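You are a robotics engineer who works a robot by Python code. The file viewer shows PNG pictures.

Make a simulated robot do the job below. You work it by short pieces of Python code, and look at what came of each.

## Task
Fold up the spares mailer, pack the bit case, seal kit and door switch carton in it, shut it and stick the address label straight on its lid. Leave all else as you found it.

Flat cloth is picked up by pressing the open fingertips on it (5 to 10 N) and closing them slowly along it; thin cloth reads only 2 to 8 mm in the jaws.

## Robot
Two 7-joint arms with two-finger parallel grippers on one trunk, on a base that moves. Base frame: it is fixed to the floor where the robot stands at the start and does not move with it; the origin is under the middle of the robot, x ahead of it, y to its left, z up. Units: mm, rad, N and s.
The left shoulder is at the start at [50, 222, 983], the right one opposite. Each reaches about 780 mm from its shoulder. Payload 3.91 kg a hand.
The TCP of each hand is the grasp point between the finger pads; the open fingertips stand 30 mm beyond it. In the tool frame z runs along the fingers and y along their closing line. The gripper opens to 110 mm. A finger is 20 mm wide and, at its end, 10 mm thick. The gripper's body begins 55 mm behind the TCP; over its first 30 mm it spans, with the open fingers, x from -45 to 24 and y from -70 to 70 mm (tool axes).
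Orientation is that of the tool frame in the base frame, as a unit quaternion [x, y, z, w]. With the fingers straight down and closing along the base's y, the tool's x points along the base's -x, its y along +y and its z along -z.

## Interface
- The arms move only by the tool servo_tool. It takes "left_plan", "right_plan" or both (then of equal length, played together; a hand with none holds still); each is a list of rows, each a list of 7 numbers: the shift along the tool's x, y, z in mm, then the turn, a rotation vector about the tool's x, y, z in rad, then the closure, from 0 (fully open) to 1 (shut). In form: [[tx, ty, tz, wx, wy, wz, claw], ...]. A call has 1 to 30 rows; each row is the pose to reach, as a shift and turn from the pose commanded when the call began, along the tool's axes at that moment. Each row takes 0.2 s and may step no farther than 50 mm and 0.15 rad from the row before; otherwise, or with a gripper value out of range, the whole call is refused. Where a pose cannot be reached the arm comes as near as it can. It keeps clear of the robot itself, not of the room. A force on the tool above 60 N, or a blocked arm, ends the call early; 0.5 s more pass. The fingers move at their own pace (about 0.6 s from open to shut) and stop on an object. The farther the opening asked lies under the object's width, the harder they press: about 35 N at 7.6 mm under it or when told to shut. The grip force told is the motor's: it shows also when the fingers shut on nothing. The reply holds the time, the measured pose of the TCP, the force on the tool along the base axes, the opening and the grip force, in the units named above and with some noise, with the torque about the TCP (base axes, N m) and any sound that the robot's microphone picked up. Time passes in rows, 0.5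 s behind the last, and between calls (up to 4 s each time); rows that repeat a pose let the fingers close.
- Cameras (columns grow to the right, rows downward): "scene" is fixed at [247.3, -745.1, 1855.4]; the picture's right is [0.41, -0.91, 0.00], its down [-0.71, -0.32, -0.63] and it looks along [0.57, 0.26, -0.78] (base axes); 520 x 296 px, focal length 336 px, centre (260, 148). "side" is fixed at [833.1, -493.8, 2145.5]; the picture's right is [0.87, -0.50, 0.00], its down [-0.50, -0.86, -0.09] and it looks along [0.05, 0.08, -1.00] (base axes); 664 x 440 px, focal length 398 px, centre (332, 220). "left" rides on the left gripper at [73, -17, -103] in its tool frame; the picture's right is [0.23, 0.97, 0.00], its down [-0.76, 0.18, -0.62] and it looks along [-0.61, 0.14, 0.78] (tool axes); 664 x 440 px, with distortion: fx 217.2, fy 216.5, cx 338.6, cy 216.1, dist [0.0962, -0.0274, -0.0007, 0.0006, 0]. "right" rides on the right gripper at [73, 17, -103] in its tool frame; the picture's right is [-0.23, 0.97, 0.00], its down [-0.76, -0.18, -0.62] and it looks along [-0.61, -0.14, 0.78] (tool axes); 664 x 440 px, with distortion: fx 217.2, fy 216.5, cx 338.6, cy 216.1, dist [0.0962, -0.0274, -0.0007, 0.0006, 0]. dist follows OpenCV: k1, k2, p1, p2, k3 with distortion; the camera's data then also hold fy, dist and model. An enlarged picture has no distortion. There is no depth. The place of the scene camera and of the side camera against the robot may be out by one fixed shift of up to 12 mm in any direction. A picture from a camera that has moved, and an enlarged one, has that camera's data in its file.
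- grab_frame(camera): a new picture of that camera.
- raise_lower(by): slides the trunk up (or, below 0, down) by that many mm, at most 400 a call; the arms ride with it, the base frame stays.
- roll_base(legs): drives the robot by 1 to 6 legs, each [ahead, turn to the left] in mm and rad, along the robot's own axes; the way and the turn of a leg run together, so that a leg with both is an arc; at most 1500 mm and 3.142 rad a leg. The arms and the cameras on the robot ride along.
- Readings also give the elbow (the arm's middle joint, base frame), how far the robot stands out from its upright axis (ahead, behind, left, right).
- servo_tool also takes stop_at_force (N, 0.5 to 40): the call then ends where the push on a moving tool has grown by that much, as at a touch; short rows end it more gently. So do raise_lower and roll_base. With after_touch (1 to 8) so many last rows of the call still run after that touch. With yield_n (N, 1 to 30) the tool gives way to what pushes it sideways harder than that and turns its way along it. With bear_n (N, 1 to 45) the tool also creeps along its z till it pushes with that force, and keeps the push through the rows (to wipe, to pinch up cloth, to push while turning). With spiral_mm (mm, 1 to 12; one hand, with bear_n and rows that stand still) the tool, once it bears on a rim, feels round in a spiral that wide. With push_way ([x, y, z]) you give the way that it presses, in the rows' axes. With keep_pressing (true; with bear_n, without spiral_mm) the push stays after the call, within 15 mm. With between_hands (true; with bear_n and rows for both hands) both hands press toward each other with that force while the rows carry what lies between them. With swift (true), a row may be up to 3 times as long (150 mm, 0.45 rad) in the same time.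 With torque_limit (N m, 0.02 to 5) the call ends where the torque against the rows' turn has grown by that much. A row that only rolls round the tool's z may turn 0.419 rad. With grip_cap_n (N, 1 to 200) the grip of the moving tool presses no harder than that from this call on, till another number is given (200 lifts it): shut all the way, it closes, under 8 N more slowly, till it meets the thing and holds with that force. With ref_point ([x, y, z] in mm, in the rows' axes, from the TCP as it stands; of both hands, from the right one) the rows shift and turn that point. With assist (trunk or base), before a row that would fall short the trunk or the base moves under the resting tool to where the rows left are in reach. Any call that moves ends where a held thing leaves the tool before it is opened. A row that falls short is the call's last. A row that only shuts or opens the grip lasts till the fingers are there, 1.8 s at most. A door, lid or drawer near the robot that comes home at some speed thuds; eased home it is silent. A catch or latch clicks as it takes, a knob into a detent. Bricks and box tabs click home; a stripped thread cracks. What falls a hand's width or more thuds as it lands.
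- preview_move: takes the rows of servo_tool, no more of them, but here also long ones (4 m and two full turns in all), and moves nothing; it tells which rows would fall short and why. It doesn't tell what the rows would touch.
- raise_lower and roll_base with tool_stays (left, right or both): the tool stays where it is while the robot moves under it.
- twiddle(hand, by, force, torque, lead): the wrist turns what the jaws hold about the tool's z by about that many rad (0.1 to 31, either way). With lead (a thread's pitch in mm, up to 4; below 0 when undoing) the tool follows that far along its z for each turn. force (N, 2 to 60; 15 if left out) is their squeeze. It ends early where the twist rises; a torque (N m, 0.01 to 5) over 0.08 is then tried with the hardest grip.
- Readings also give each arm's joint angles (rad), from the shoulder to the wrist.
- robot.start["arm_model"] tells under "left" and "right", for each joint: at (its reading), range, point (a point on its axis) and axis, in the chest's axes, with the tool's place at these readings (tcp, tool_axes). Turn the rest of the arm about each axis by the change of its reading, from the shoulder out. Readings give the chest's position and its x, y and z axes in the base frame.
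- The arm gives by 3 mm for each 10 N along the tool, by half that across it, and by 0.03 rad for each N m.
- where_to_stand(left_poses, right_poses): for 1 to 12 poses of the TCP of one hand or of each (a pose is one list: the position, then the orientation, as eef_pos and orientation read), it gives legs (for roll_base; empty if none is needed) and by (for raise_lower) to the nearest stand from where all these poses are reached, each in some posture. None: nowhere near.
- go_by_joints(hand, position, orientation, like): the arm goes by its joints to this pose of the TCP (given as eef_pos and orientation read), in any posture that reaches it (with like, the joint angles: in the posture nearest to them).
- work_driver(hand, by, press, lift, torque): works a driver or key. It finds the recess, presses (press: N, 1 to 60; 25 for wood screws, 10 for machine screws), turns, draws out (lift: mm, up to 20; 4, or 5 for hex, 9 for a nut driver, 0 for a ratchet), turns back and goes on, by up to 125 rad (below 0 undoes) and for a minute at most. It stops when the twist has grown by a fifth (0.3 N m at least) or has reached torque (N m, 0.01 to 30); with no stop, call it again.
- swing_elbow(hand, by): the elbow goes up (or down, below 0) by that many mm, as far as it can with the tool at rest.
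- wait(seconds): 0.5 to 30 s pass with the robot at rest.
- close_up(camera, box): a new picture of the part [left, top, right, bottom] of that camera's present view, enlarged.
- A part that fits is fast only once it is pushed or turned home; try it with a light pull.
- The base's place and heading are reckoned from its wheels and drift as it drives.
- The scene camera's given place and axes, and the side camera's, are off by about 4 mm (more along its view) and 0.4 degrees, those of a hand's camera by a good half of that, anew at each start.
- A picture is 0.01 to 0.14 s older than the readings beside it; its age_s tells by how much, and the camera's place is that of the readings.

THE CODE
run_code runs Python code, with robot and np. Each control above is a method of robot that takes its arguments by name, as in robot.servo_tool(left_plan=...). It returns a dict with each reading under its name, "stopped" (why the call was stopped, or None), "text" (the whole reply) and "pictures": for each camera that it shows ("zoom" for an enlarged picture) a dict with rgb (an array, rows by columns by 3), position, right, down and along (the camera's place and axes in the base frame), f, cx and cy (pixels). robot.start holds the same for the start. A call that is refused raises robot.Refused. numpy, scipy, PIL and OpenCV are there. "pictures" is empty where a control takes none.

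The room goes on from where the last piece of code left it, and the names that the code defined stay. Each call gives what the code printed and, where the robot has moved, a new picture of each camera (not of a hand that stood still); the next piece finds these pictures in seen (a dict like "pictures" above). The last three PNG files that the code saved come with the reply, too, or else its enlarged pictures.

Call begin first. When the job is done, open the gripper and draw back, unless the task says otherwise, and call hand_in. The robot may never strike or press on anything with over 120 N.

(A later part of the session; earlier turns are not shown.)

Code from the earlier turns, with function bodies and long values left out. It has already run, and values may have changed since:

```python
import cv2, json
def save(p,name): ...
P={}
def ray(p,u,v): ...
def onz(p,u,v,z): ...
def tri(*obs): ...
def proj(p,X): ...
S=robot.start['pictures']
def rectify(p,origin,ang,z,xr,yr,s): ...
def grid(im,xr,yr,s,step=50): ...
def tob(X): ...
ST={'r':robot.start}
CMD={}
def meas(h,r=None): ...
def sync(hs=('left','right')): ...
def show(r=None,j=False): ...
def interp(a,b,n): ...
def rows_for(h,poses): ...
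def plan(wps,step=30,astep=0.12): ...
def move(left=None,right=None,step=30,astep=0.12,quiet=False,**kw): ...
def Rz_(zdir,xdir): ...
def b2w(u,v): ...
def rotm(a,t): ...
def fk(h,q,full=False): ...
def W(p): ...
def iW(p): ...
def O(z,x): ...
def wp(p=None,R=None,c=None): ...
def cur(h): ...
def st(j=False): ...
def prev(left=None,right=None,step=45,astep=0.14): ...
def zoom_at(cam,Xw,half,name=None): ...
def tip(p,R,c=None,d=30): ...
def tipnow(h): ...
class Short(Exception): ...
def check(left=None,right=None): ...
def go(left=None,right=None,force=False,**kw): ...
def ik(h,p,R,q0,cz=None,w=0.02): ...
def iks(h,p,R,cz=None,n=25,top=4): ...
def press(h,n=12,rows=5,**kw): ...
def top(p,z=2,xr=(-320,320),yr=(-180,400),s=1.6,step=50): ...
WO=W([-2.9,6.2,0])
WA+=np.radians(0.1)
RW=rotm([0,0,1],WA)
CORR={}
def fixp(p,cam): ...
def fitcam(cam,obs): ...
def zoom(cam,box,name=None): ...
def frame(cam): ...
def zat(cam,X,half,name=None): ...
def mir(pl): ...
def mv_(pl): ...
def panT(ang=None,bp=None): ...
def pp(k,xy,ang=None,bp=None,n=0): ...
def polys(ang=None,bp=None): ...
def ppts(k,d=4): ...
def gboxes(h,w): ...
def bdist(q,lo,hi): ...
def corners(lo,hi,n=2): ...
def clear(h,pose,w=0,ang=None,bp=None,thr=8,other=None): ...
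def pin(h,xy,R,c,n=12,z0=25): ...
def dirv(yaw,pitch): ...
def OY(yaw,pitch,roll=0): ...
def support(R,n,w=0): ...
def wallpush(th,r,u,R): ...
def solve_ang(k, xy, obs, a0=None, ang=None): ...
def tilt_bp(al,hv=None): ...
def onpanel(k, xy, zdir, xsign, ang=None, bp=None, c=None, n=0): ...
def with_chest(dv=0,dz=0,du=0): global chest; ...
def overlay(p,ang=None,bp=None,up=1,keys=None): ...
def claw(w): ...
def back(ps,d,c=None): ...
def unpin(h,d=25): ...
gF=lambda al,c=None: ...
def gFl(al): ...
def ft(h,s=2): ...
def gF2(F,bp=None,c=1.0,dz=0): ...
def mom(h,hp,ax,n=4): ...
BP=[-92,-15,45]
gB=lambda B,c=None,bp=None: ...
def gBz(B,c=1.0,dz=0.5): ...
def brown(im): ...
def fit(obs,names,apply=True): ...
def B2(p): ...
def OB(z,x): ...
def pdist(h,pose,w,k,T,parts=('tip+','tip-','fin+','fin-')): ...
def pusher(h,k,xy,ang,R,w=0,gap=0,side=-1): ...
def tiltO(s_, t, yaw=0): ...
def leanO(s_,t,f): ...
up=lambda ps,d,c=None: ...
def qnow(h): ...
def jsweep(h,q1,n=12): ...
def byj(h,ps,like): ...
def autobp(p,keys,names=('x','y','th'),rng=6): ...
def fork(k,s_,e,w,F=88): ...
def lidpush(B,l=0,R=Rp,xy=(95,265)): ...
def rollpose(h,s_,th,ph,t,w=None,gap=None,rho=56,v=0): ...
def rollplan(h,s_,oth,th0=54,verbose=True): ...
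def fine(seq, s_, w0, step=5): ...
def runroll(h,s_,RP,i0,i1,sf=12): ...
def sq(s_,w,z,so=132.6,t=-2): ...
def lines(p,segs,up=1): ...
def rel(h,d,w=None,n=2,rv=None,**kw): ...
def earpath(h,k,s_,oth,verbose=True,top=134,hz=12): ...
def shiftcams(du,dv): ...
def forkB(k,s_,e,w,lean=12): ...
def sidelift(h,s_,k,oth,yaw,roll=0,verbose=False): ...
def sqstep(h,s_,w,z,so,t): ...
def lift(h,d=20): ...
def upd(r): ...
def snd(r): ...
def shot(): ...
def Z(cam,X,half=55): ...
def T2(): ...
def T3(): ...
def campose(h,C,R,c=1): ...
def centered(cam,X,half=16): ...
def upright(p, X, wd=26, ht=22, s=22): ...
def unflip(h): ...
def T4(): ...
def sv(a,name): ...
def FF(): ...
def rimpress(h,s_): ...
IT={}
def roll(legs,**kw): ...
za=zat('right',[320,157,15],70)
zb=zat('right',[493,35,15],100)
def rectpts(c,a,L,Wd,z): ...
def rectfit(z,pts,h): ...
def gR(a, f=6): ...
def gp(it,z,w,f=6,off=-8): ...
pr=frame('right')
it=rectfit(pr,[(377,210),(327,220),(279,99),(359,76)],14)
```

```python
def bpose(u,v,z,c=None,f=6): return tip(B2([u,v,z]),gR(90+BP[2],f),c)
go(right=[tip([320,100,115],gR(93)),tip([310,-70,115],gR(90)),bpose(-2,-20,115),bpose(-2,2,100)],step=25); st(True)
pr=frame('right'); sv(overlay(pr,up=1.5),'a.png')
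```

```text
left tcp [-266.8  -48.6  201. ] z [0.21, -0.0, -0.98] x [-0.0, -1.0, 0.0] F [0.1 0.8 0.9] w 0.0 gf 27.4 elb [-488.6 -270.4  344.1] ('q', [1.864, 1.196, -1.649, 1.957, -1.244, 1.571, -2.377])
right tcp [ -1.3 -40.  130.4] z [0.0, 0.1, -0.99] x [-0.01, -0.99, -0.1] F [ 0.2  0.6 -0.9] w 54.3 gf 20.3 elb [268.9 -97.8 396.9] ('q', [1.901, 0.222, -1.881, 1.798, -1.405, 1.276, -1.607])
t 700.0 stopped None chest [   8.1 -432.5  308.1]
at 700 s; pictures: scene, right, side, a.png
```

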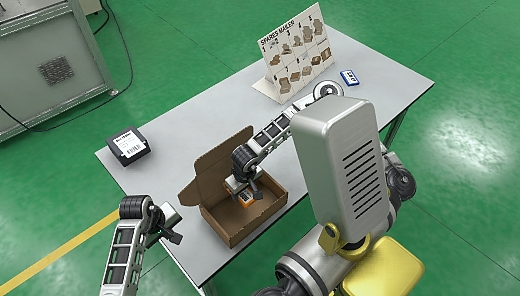

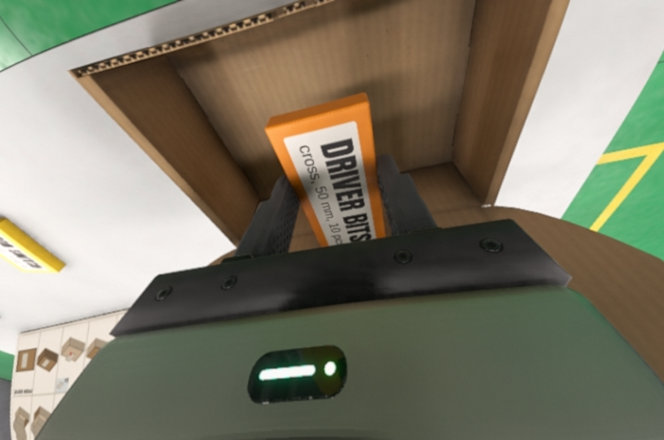

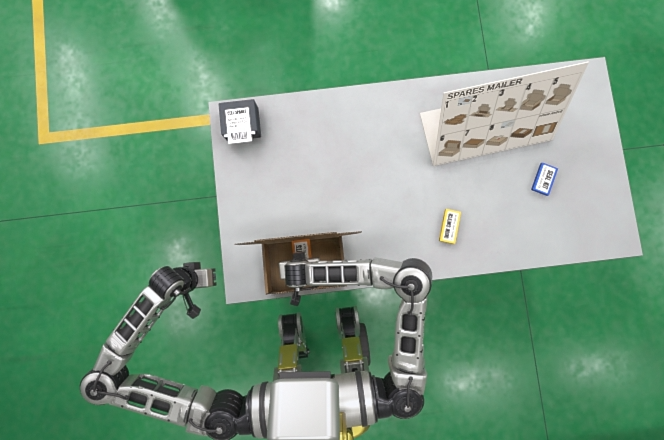

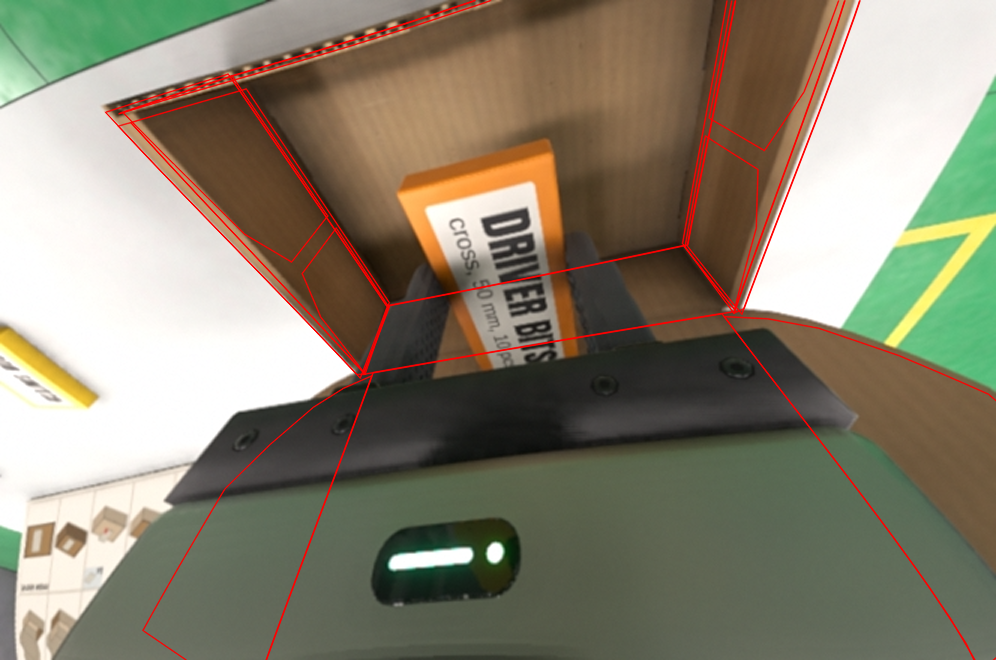

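```python
go(right=[bpose(-2,1,20)],step=15,stop_at_force=4); print(tipnow('right'))
go(right=[bpose(-2,1,3)],step=1.5,stop_at_force=2,quiet=True); print(tipnow('right')); st()
go(right=[(None,None,claw(66))]*2)
go(right=[bpose(-2,-5,110)],step=15)
go(right=[bpose(20,-40,125),tip([300,-130,170],gR(90),claw(80))])
z=zat('side',[0,-20,60],62); P['z']=z
sv(overlay(z,keys=['F','SL','SR','ML','MR','lid','T']),'a.png')
```

```text
[ -1.7 -41.6  20.4]
[ -1.9 -38.9   6.9]
left tcp [-266.7  -48.8  201.3] z [0.21, -0.0, -0.98] x [-0.0, -1.0, 0.0] F [ 0.2  0.1 -0.7] w 0.0 gf 27.6 elb [-488.6 -270.4  344.1] 
right tcp [ -1.9 -41.9  36.7] z [0.0, 0.1, -0.99] x [-0.0, -0.99, -0.1] F [ 0.5  0.2 -0.3] w 54.3 gf 20.5 elb [257.5 -86.2 348.1] 
t 706.5 stopped stopped in row 12 (right hand): the force on the tool changed by as much as was asked; the commanded pose now lies on the row's line, as far along as the tool got chest [   8.2 -432.8  308.1]
at 712 s; pictures: scene, right, side, a.png
```

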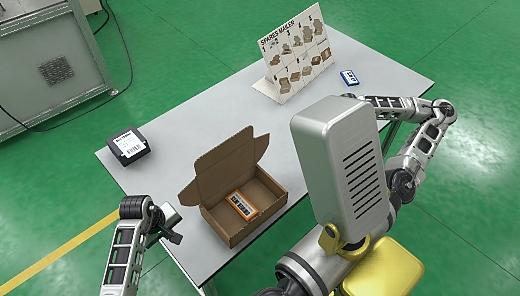

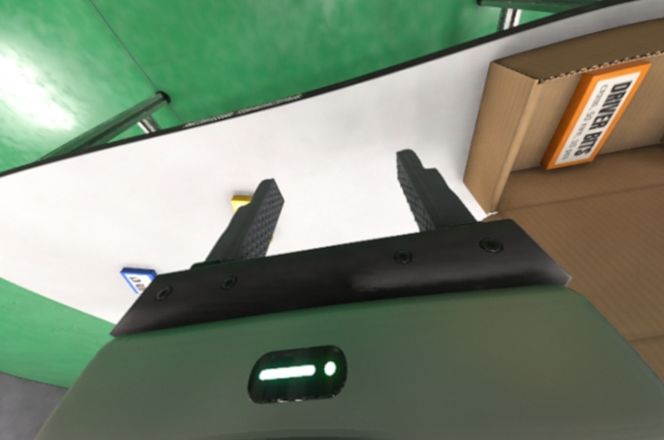

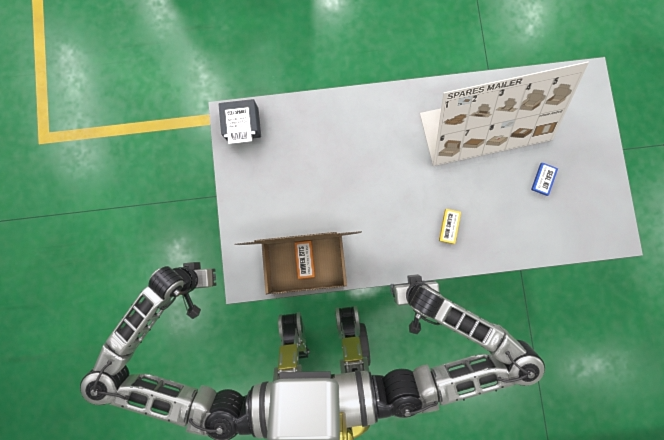

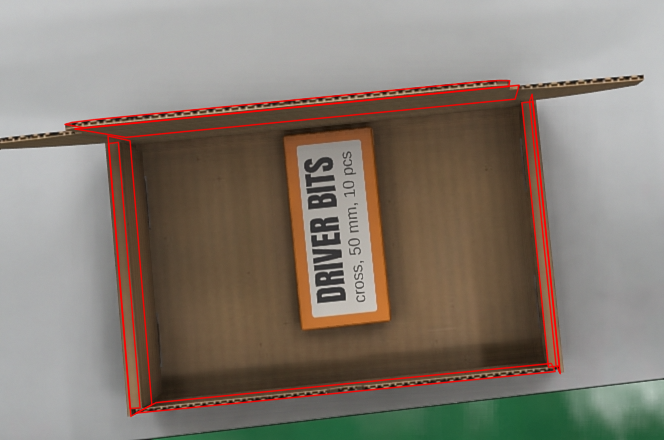

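```python
go(left=[tip([-230,-130,190],gR(90),claw(80))],right=[tip([250,-130,190],gR(90),claw(80))])
print(ST['r']['stands out'])
roll([[-300,0]])
roll([[0,-np.pi/2-np.radians(0.86)],[550,0],[0,np.pi/2]])
```

```text
[342.0, 293.0, 551.0, 560.0]
None [458.7, -1075.2, 1.157] chest [  12.8 -727.3  306.7] hd 90.73712422277568
None [945.9, -1298.9, 1.126] chest [ 547.4 -723.7  307.4] hd 89.09875644574048
at 726 s; pictures: scene, right, left, side
```

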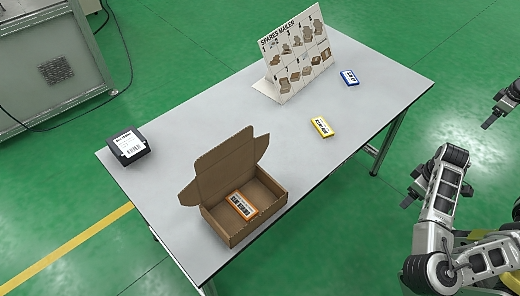

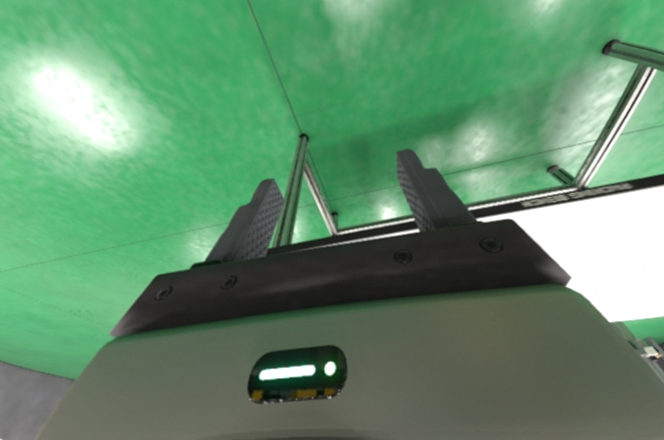

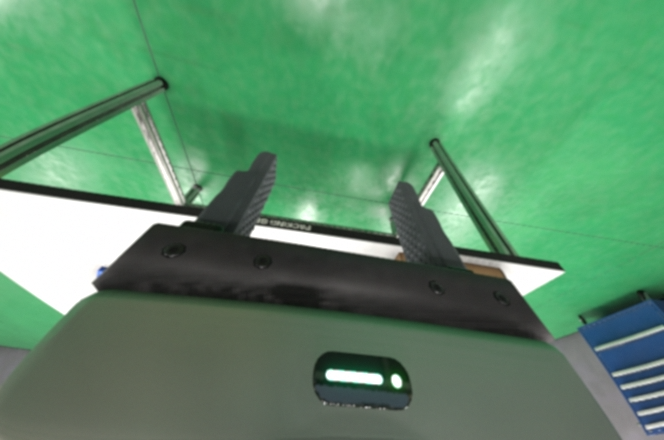

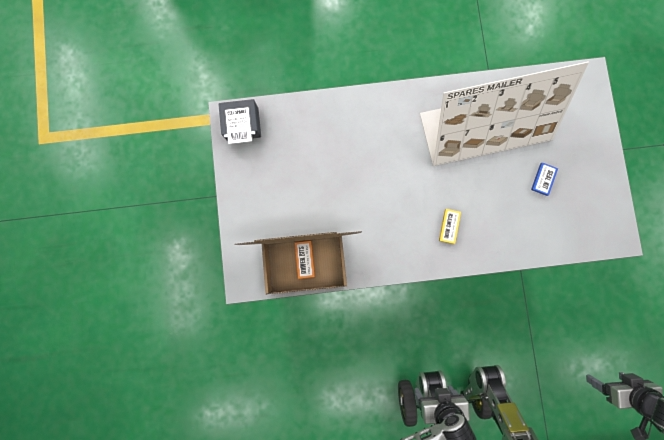

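```python
roll([[298,0]])
IT['seal']=rectfit(P['837'],[(1618-1328,67),(1784-1328,130),(1688-1328,407),(1520-1328,344)],18); print(IT['seal'])
go(left=[gp(IT['door'],95,80,off=-25)],right=[gp(IT['seal'],95,85,off=-25)]); st(True)
```

```text
None [1072.8, -1040.2, 1.131] chest [ 554.  -435.4  307.3] hd 88.96548931298508
(array([834.8, 162. ,  18. ]), np.float64(62.508170312688776), np.float64(98.3611321537055), np.float64(57.16403335342481))
left tcp [480.5   7.3 125. ] z [0.03, 0.1, -0.99] x [-0.31, -0.94, -0.1] F [-0.1 -0.3 -0.5] w 80.0 gf 0.1 elb [ 204.4 -111.5  346.2] ('q', [1.717, 0.52, -1.738, 1.794, -1.548, 1.395, -2.178])
right tcp [821.  137.5 122.3] z [0.05, 0.09, -0.99] x [-0.46, -0.88, -0.1] F [0.3 0.  0.7] w 85.4 gf 0.0 elb [ 930.3 -135.4  352.2] ('q', [1.775, 0.593, -1.943, 1.166, -1.4, 1.351, -2.145])
t 730.5 stopped None chest [ 554.9 -435.6  308.6]
at 730 s; pictures: scene, right, left, side
```

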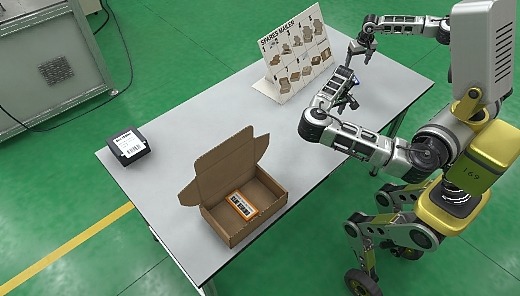

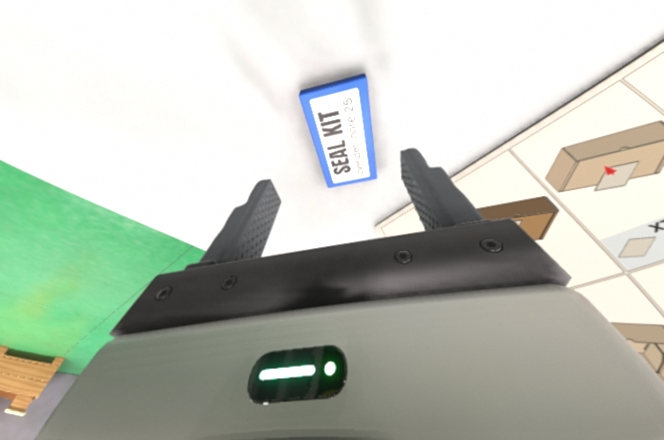

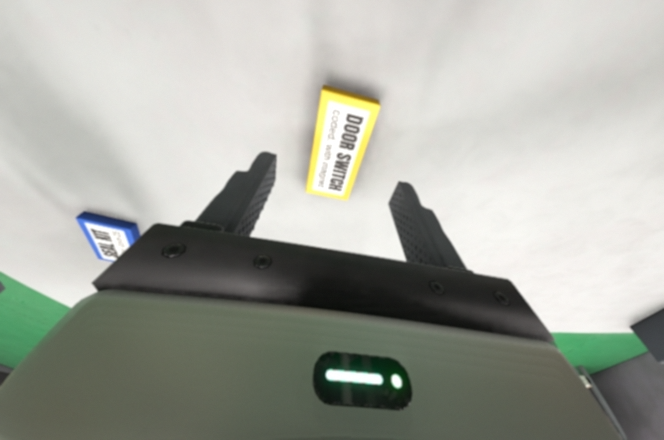

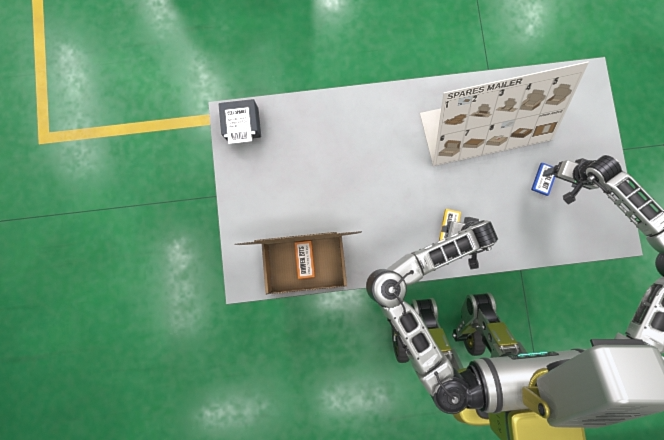

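```python
pr=frame('right'); pl_=frame('left')
s1=rectfit(pr,[(377,178),(327,188),(299,95),(367,80)],17); d1=rectfit(pl_,[(348,201),(306,195),(321,91),(380,104)],15); print(s1,d1)
IT['seal'],IT['door']=s1,d1
go(left=[gp(d1,45,76,off=-4)],right=[gp(s1,45,82,off=-4)]); st()
```

```text
(array([824.3, 151.1,  17. ]), np.float64(61.43989694195281), np.float64(94.12761070025262), np.float64(55.85319401811928)) (array([486.8,  35.3,  15. ]), np.float64(72.02190724345826), np.float64(111.18854726543006), np.float64(50.87902096061888))
left tcp [483.6  29.9  74.4] z [0.03, 0.1, -0.99] x [-0.31, -0.95, -0.1] F [ 0.5 -1.3 -0.6] w 76.4 gf 0.1 elb [ 218.8 -106.7  318.3] 
right tcp [820.5 148.5  75.1] z [0.05, 0.09, -0.99] x [-0.47, -0.88, -0.1] F [-0.1 -0.3  0.2] w 82.4 gf 0.1 elb [ 921.3 -127.9  327.8] 
t 731.8 stopped None chest [ 554.9 -435.3  308.5]
at 732 s; pictures: scene, right, left, side
```

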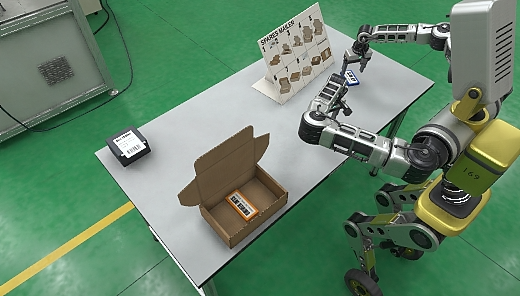

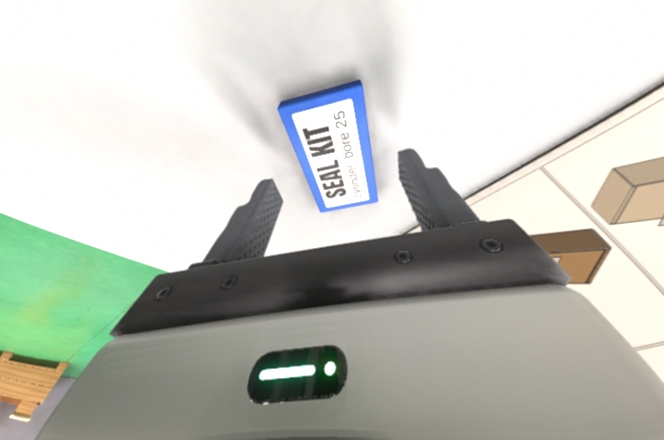

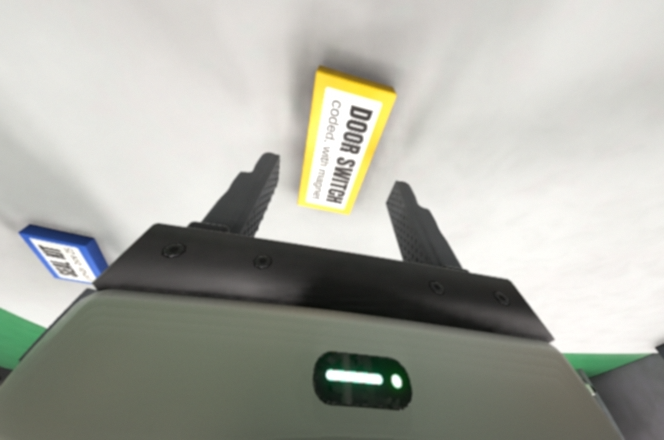

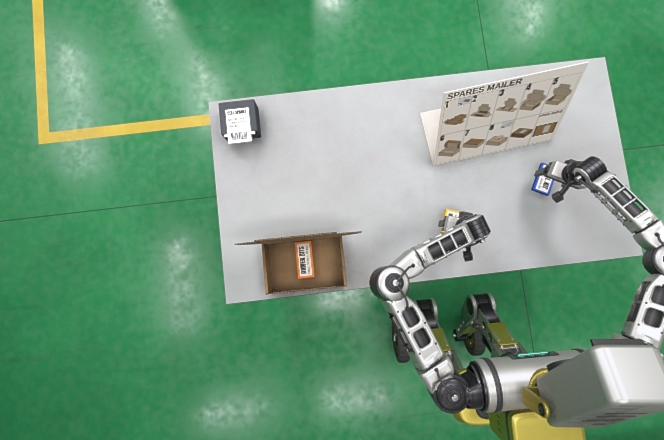

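```python
pr=frame('right'); pl_=frame('left')
s1=rectfit(pr,[(378,201),(320,212),(278,107),(362,86)],17); d1=rectfit(pl_,[(349,215),(298,207),(316,70),(396,92)],15); print(s1,d1)
IT['seal'],IT['door']=s1,d1
GZ={}
for h,it,w in (('right',s1,80),('left',d1,74)):
    go(**{h:[gp(it,15,w,off=-3)]},step=15)
    go(**{h:[gp(it,3.5,w,off=-3)]},step=4,stop_at_force=4); GZ[h]=tipnow(h); print(GZ[h])
    go(**{h:[(None,None,1.0)]*4},grip_cap_n=22)
    go(**{h:[(CMD[h][0]+[0,0,60],None,None)]},step=15)
st()
```

```text
(array([821.9, 150.6,  17. ]), np.float64(61.71800495427713), np.float64(93.75306190267544), np.float64(54.290365908994374)) (array([487.2,  33.9,  15. ]), np.float64(71.68473612172059), np.float64(111.22245755608027), np.float64(50.37955566628437))
[818.5 151.1   3.6]
[485.9  31.2   0.8]
left tcp [485.6  28.2  92.1] z [0.03, 0.1, -0.99] x [-0.32, -0.94, -0.1] F [ 0.3  0.1 -0.3] w 51.3 gf 19.9 elb [ 219.9 -106.1  330.3] 
right tcp [819.4 147.4  91.8] z [0.05, 0.09, -0.99] x [-0.47, -0.88, -0.11] F [-0.2  0.4 -0.2] w 57.5 gf 20.3 elb [ 923.7 -127.5  339.5] 
t 742.6 stopped None chest [ 553.3 -435.7  314. ]
at 743 s; pictures: scene, right, left, side
```

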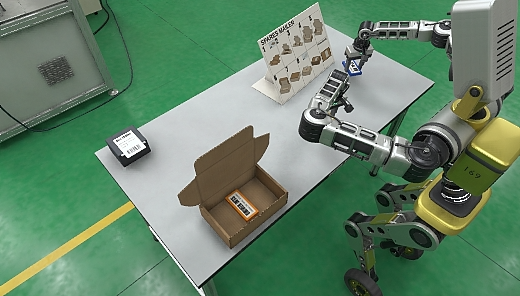

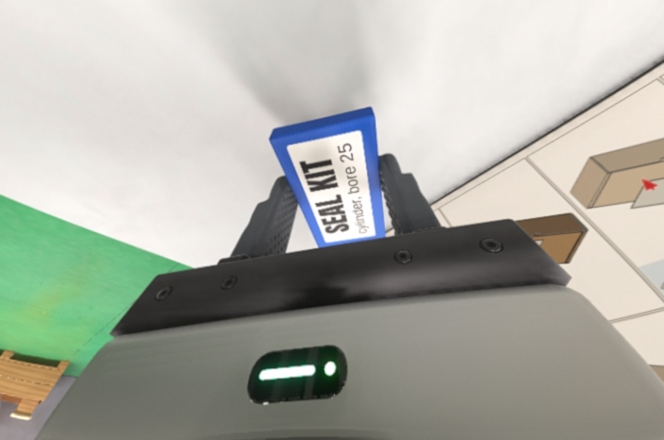

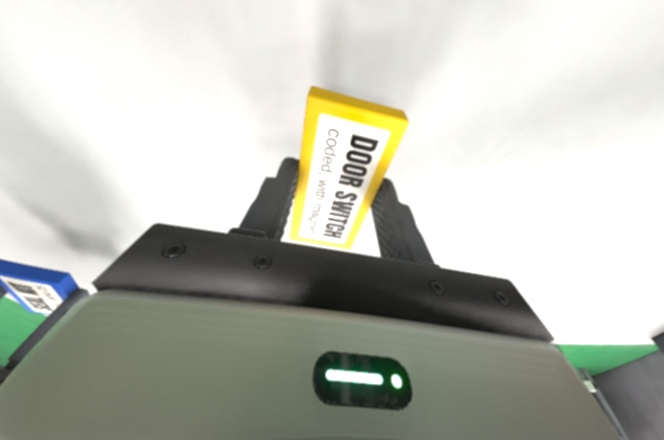

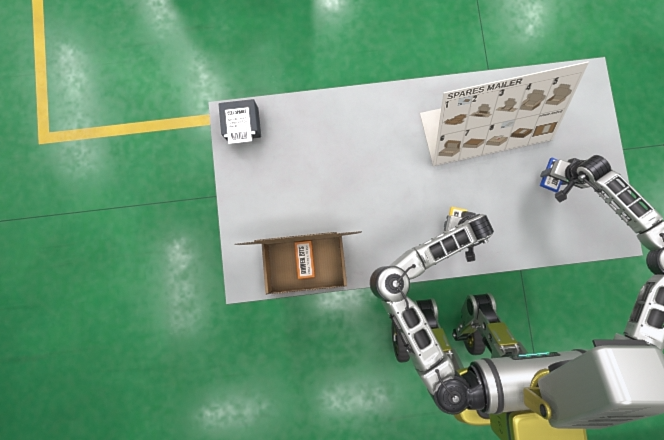

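```python
go(left=[tip([470,0,130],gR(75)),tip([314,-125,160],gR(90))],right=[tip([815,100,130],gR(68)),tip([794,-125,160],gR(90))],step=25)
roll([[-300,0]])
roll([[0,np.pi/2+np.radians(2)],[565,0],[0,-np.pi/2-np.radians(1)]]); st()
```

```text
None [944.6, -1307.1, 1.116] chest [ 548.7 -724.2  313.6] hd 88.32995704612784
None [451.7, -1090.5, 1.134] chest [  11.4 -740.4  314.2] hd 89.3704744375649
left tcp [-232.1 -437.8  189.4] z [-0.0, 0.1, -0.99] x [0.0, -0.99, -0.1] F [ 0.3 -0.5 -0.7] w 51.3 gf 20.1 elb [-492.2 -584.8  345.2] 
right tcp [ 248.8 -429.2  188.7] z [-0.0, 0.11, -0.99] x [0.01, -0.99, -0.11] F [-0.2 -0.6  0.1] w 57.5 gf 20.1 elb [ 504.5 -580.7  372.6] 
t 758.9 stopped None chest [  11.4 -740.4  314.2]
at 759 s; pictures: scene, right, left, side
```

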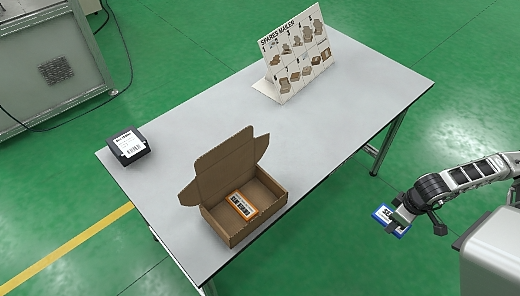

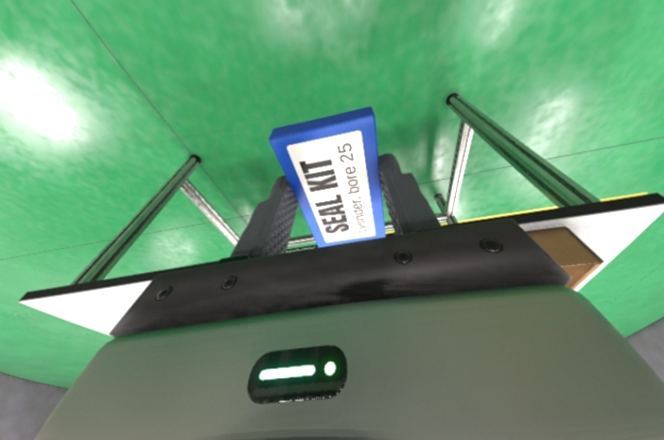

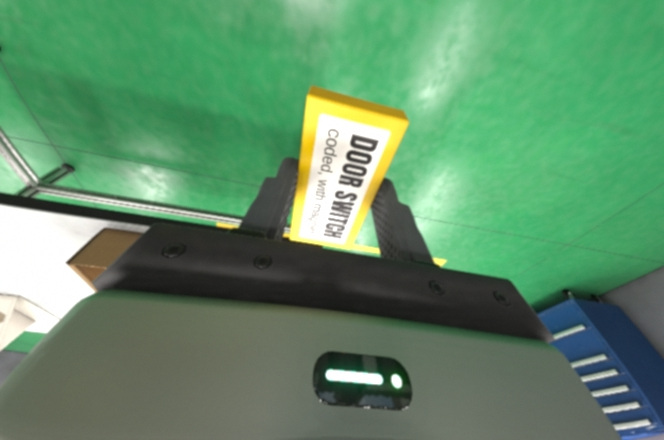

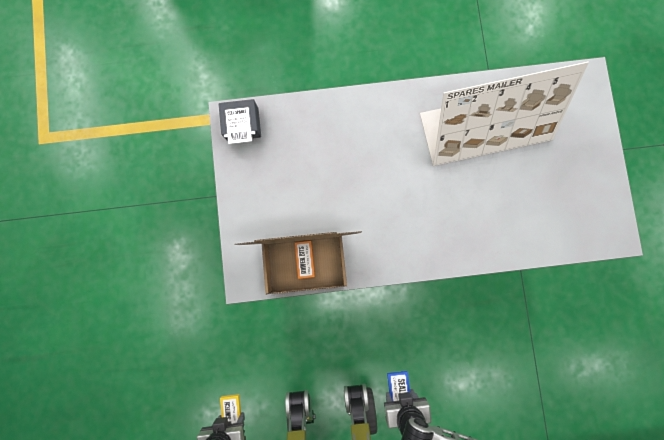

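```python
roll([[280,0]])
go(left=[tip([-215,-110,150],gR(90))],right=[tip([215,-110,150],gR(90))])
pr=frame('right'); pl_=frame('left'); P['pr']=pr; P['pl']=pl_
sv(overlay(pl_,up=2,keys=['SL','F','B','SR'])[:600,:900],'a.png'); sv(overlay(pr,up=2,keys=['SL','F','B','SR'])[:600,428:],'b.png')
```

```text
None [567.1, -845.8, 1.132] chest [  12.8 -468.   313.9] hd 89.37809488105249
at 762 s; pictures: scene, right, left, side, a.png, b.png
```

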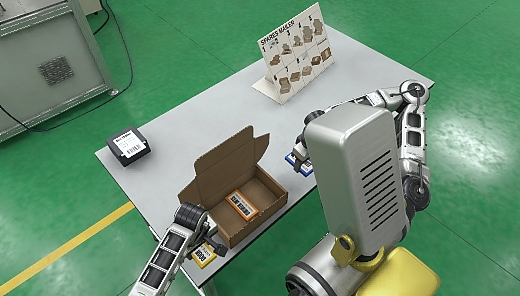

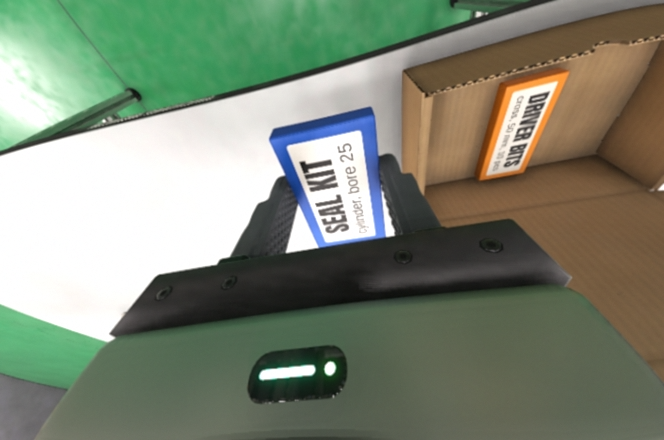

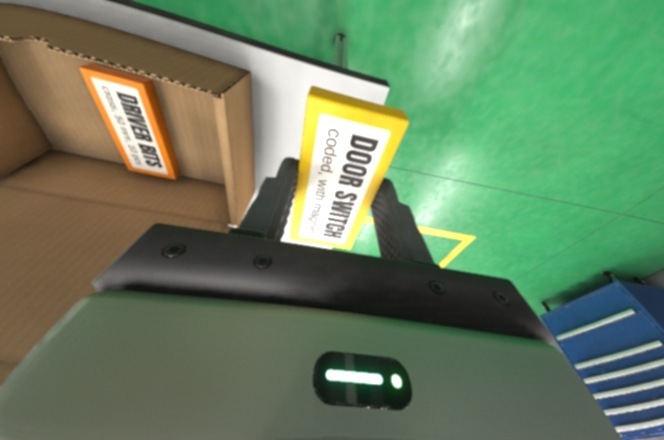

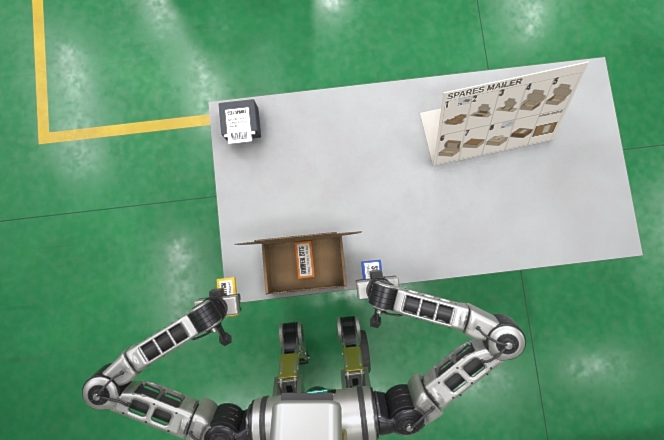

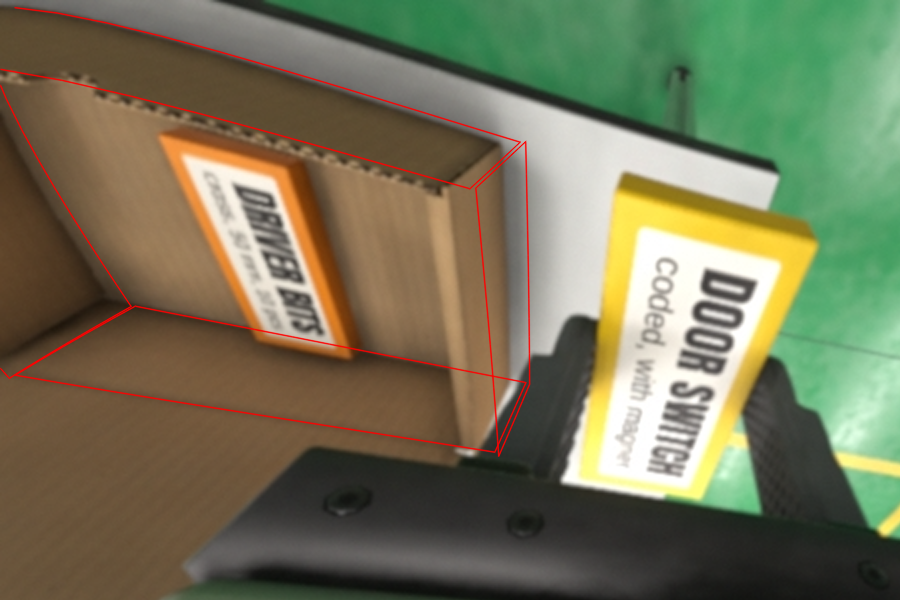

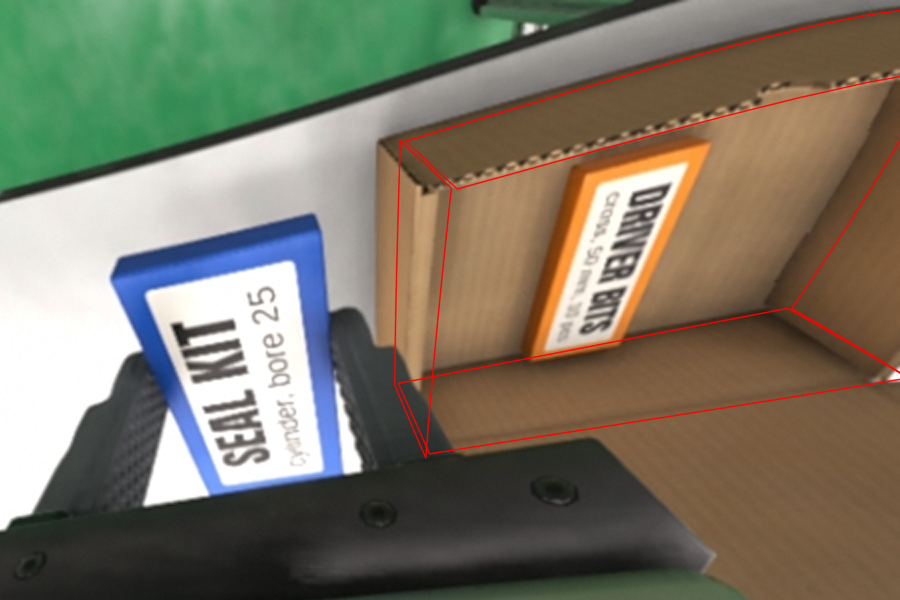

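```python
def rereg(bp_old,bp_new):
    global WO,RW,WA
    d=np.radians(bp_new[2]-bp_old[2]); Rd=rotm([0,0,1],d)
    o=W([bp_old[0],bp_old[1],0]); n=W([bp_new[0],bp_new[1],0]); T_=lambda x: Rd@(np.array(x)-o)+n
    for c in ('side','scene'):
        Rr,_,dt=CORR[c]; p0=np.array(S[c]['position']); CORR[c]=(Rd@Rr,None,T_(p0+dt)-p0)
    WO=T_(WO); RW=Rd@RW; WA=WA+d; BP[:]=bp_old
pl_,pr=P['pl'],P['pr']; old=list(BP)
fit([(pl_,(224.2,92.7),'SL',(-204.7,-82.5,-1.3)),(pl_,(250.7,71.2),'SL',(-125.5,-82.5,-1.3)),(pl_,(51.7,148.7),'base',(118.6,80.2,1.3)),(pr,(420.2,90.7),'SR',(204.7,-82.5,-1.3)),(pr,(402.2,70.2),'SR',(125.5,-82.5,-1.3)),(pr,(596.7,151.7),'base',(-118.6,80.2,1.3))],['x','y','th'])
print(old,BP); rereg(old,list(BP)); st()
print(rectfit(pl_,[(170.5,179),(128,170.5),(80,67),(142,81)],17), rectfit(pr,[(524,171),(483,180),(505,85.5),(568.5,70)],17))
sv(np.concatenate([overlay(pl_,keys=['SL','F','B','SR']),overlay(pr,keys=['SL','F','B','SR'])],1),'a.png')
```

```text
{'x': 12.2, 'y': -41.7, 'th': -1.4} res [-0.1 -2.2  2.  -3.5  3.9 -0.8  2.8  1.7 -1.2 -1.8 -5.4  5.2]
[np.float64(-0.5432814377861224), np.float64(-39.81844367241531), np.float64(-0.29490410448198373)] [np.float64(12.181271807185238), np.float64(-41.730251583705375), np.float64(-1.357196572403247)]
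left tcp [-226.7 -116.5  180.7] z [-0.01, 0.1, -0.99] x [0.02, -0.99, -0.1] F [-0.  -0.4 -0.2] w 51.3 gf 19.7 elb [-474.3 -280.8  351.1] 
right tcp [ 202.4 -108.3  181.1] z [-0.01, 0.11, -0.99] x [0.02, -0.99, -0.11] F [0.3 0.5 0.1] w 57.5 gf 19.8 elb [ 465.7 -243.5  388.7] 
t 761.9 stopped None chest [   7.9 -465.7  313.9]
(array([  2.4, -21. ,  17. ]), np.float64(87.81373832989165), np.float64(122.97624108465821), np.float64(51.29647317512923)) (array([ -2. , -27.1,  17. ]), np.float64(92.59203074979038), np.float64(119.29255147802446), np.float64(51.733098999523406))
at 762 s; pictures: a.png
```

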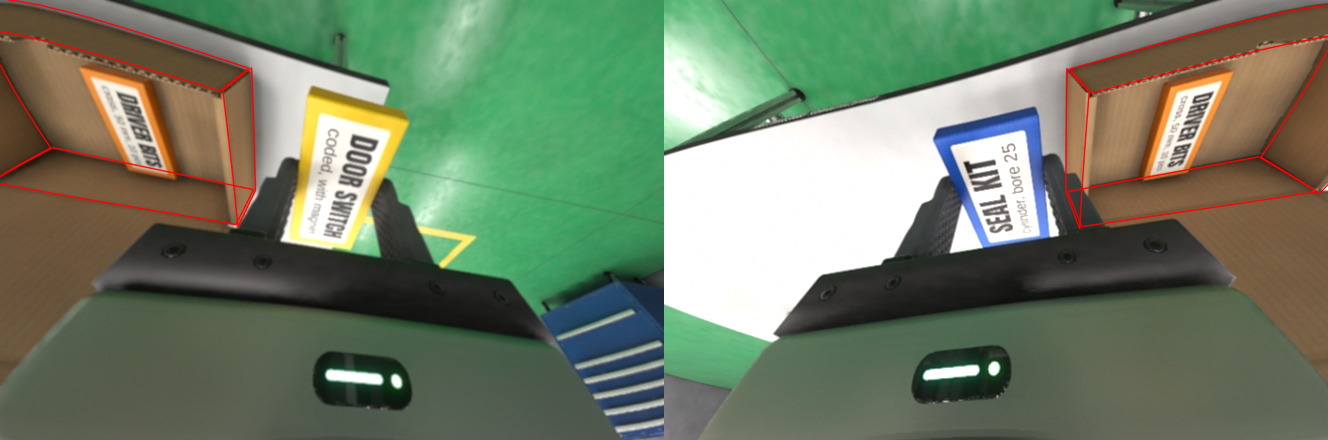

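```python
def ovhand(z,h,im=None):
    im=np.asarray(z['rgb']).astype(np.uint8).copy() if im is None else im
    p,R=meas(h)
    for bn,(lo,hi) in gboxes(h,ST['r'][h+'_width']).items():
        if not (bn.startswith(('tip','body','cam'))): continue
        C=np.array([[x,y,zz] for x in (lo[0],hi[0]) for y in (lo[1],hi[1]) for zz in (lo[2],hi[2])]); uv=proj(z,C@R.T+p)
        for i in range(8):
            for j in (1,2,4):
                if not i&j: cv2.line(im,tuple(int(x) for x in uv[i]*16),tuple(int(x) for x in uv[i|j]*16),(255,0,0),1,cv2.LINE_AA,4)
    return im
a=zat('side',iW(meas('left')[0])+[0,0,60],45); b=zat('side',iW(meas('right')[0])+[0,0,60],45)
sv(np.concatenate([ovhand(a,'left'),ovhand(b,'right')],1),'a.png')
```

```text
at 762 s; pictures: a.png
```

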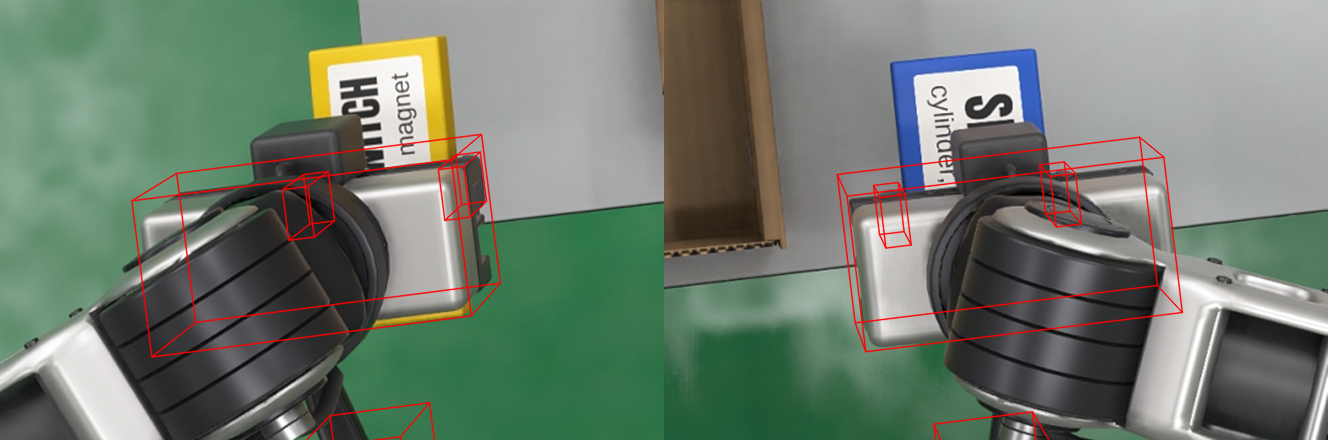

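```python
go(right=[bpose(110,-20,115),bpose(69.5,8,105)])
go(right=[bpose(69.5,10,32)],step=15,stop_at_force=4); print(tipnow('right')); st(True)
```

```text
[ 66.1 -29.8  34.4]
left tcp [-226.6 -116.6  181. ] z [-0.01, 0.1, -0.99] x [0.02, -0.99, -0.1] F [-0.3 -0.  -0.3] w 51.3 gf 20.6 elb [-471.9 -275.9  352.6] ('q', [1.84, 1.129, -1.655, 2.257, -1.477, 1.583, -2.002])
right tcp [ 66.1 -33.   64.2] z [-0.0, 0.11, -0.99] x [-0.0, -0.99, -0.11] F [ 0.2 -0.4  0. ] w 57.5 gf 19.9 elb [ 329.8 -133.8  346.6] ('q', [1.709, 0.403, -1.943, 1.778, -1.618, 1.213, -1.752])
t 767.0 stopped None chest [   7.8 -464.6  315.2]
at 767 s; pictures: scene, right, side
```

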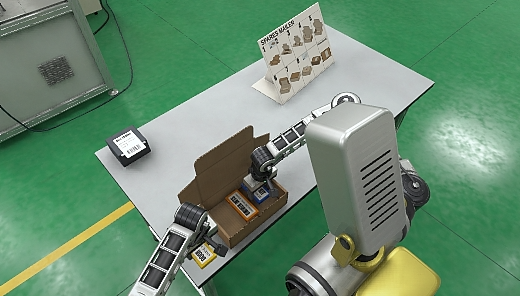

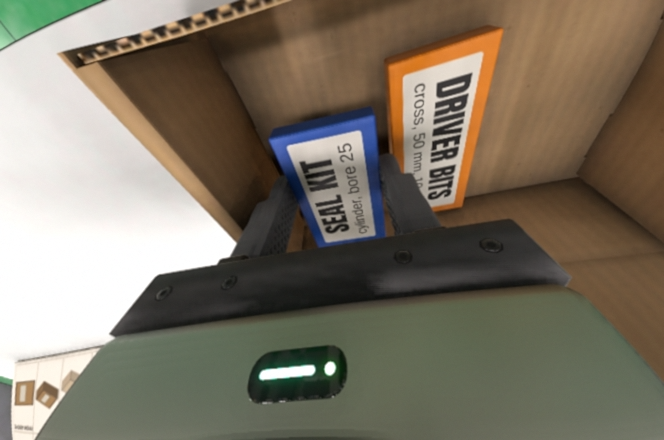

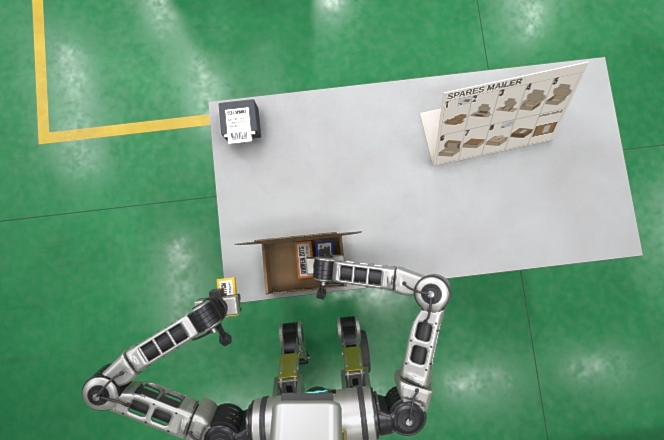

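```python
pr=frame('right')
print([iW(onz(pr,u,v,WO[2]+17)) for u,v in [(388,65),(403,165),(503,29),(463,207)]], tipnow('right'))
go(right=[bpose(71,10,22)],step=6,stop_at_force=3); print(tipnow('right'))
go(right=[bpose(71,10,2)],step=1.5,stop_at_force=2,quiet=True); print(tipnow('right')); st()
```

```text
[array([ 24.6, -85. ,  17. ]), array([ 17.5, -21.8,  17. ]), array([-29.4, -85. ,  17. ]), array([-31.5,  34.3,  17. ])] [ 66.1 -29.8  34.4]
[ 69.7 -29.5  23.8]
[ 69.1 -30.8   6.6]
left tcp [-226.5 -116.8  180.9] z [-0.01, 0.1, -0.99] x [0.02, -0.99, -0.1] F [-1.1  0.6 -0.4] w 51.3 gf 19.9 elb [-471.9 -275.9  352.6] 
right tcp [ 69.2 -34.   36.4] z [-0.0, 0.11, -0.99] x [-0.0, -0.99, -0.11] F [ 1.  -0.2  1.2] w 57.5 gf 19.7 elb [ 326.8 -131.7  328.7] 
t 771.1 stopped stopped in row 14 (right hand): the force on the tool changed by as much as was asked; the commanded pose now lies on the row's line, as far along as the tool got chest [   7.8 -464.7  315.2]
at 771 s; pictures: scene, right, side
```

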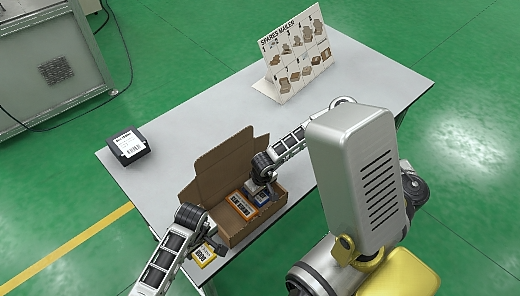

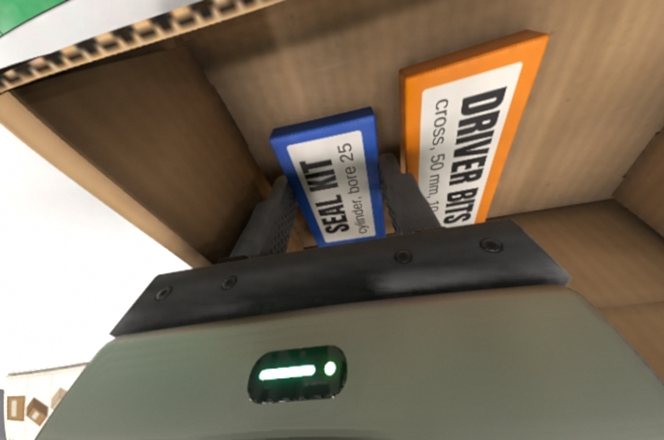

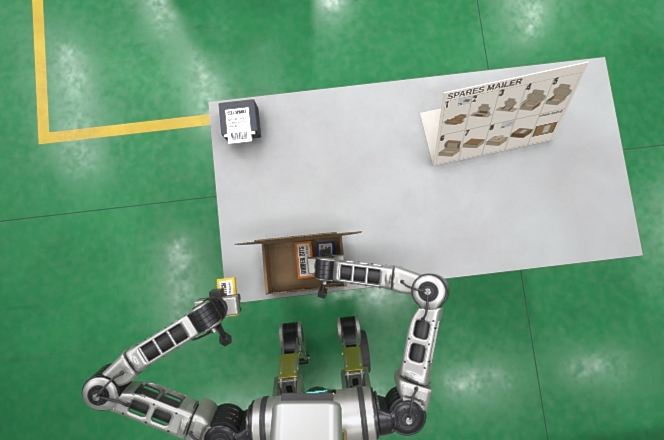

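```python
go(right=[(None,None,claw(65))]*2)
go(right=[bpose(70,7,40)],step=10); go(right=[bpose(70,0,115),tip([290,-120,170],gR(90),claw(60))])
go(left=[bpose(-110,-20,115),bpose(-69,6,105)])
go(left=[bpose(-69.5,9,28)],step=15,stop_at_force=4); print(tipnow('left'))
pl_=frame('left')
```

```text
[-71.9 -30.1  29.6]
at 783 s; pictures: scene, right, left, side
```

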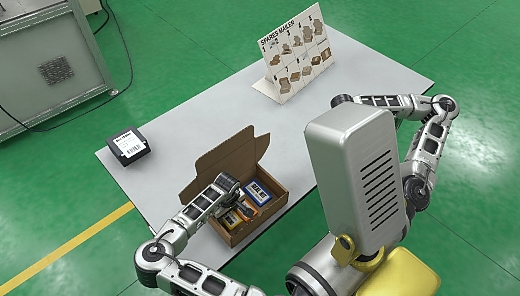

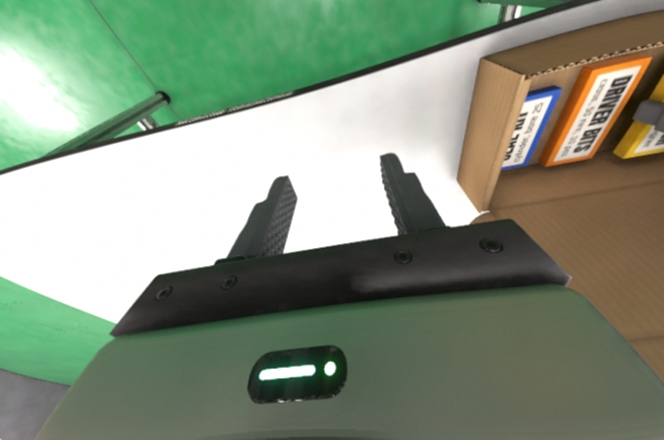

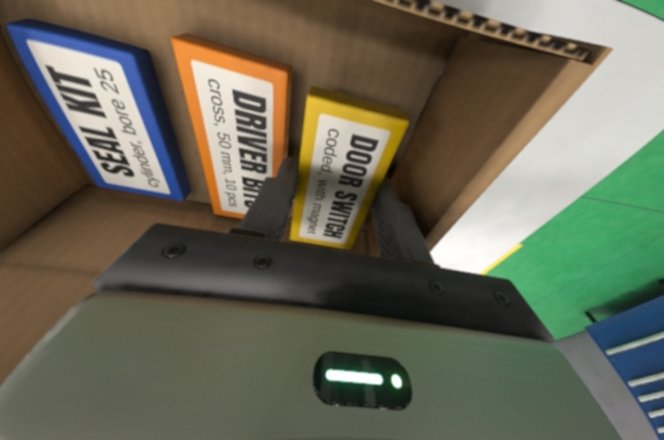

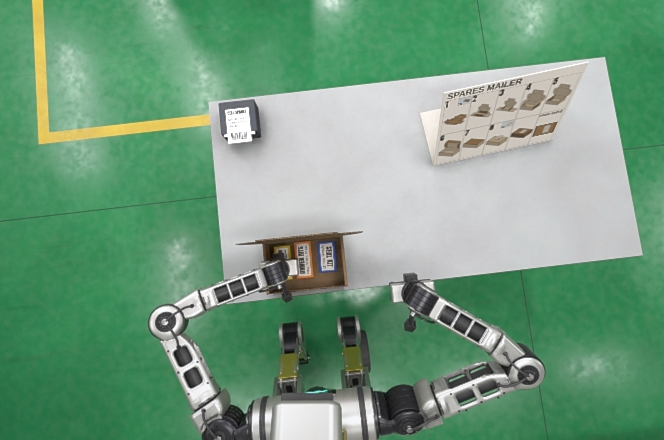

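```python
print([iW(onz(pl_,u,v,WO[2]+17)) for u,v in [(172,39),(288,71),(215,214)]])
go(left=[bpose(-69,9,20)],step=6,stop_at_force=3); print(tipnow('left'))
go(left=[bpose(-69,9,0)],step=1.5,stop_at_force=2,quiet=True); print(tipnow('left')); st()
assert tipnow('left')[2]<9
go(left=[(None,None,claw(59))]*2)
go(left=[bpose(-69,6,40)],step=10); go(left=[bpose(-69,0,115),tip([-290,-120,170],gR(90),claw(60))])
z=zat('side',[0,-20,60],62); P['z']=z
sv(overlay(z,keys=['F','SL','SR','ML','MR','lid','T']),'a.png')
```

```text
[array([ 22.8, -81.6,  17. ]), array([-31.7, -82.7,  17. ]), array([23.6, 38.5, 17. ])]
[-71.2 -31.4  19.7]
[-71.1 -29.6   6.6]
left tcp [-70.9 -32.6  36.4] z [-0.0, 0.1, -0.99] x [-0.0, -0.99, -0.1] F [ 0.2 -1.   1.1] w 51.3 gf 20.1 elb [-331.3 -144.5  304. ] 
right tcp [ 289.9 -123.8  200.1] z [0.01, 0.11, -0.99] x [-0.0, -0.99, -0.11] F [ 0.7 -0.5 -0.2] w 60.2 gf 0.0 elb [ 514.1 -325.1  356.6] 
t 786.3 stopped stopped in row 12 (left hand): the force on the tool changed by as much as was asked; the commanded pose now lies on the row's line, as far along as the tool got chest [   8.2 -465.4  314.6]
at 791 s; pictures: scene, left, side, a.png
```

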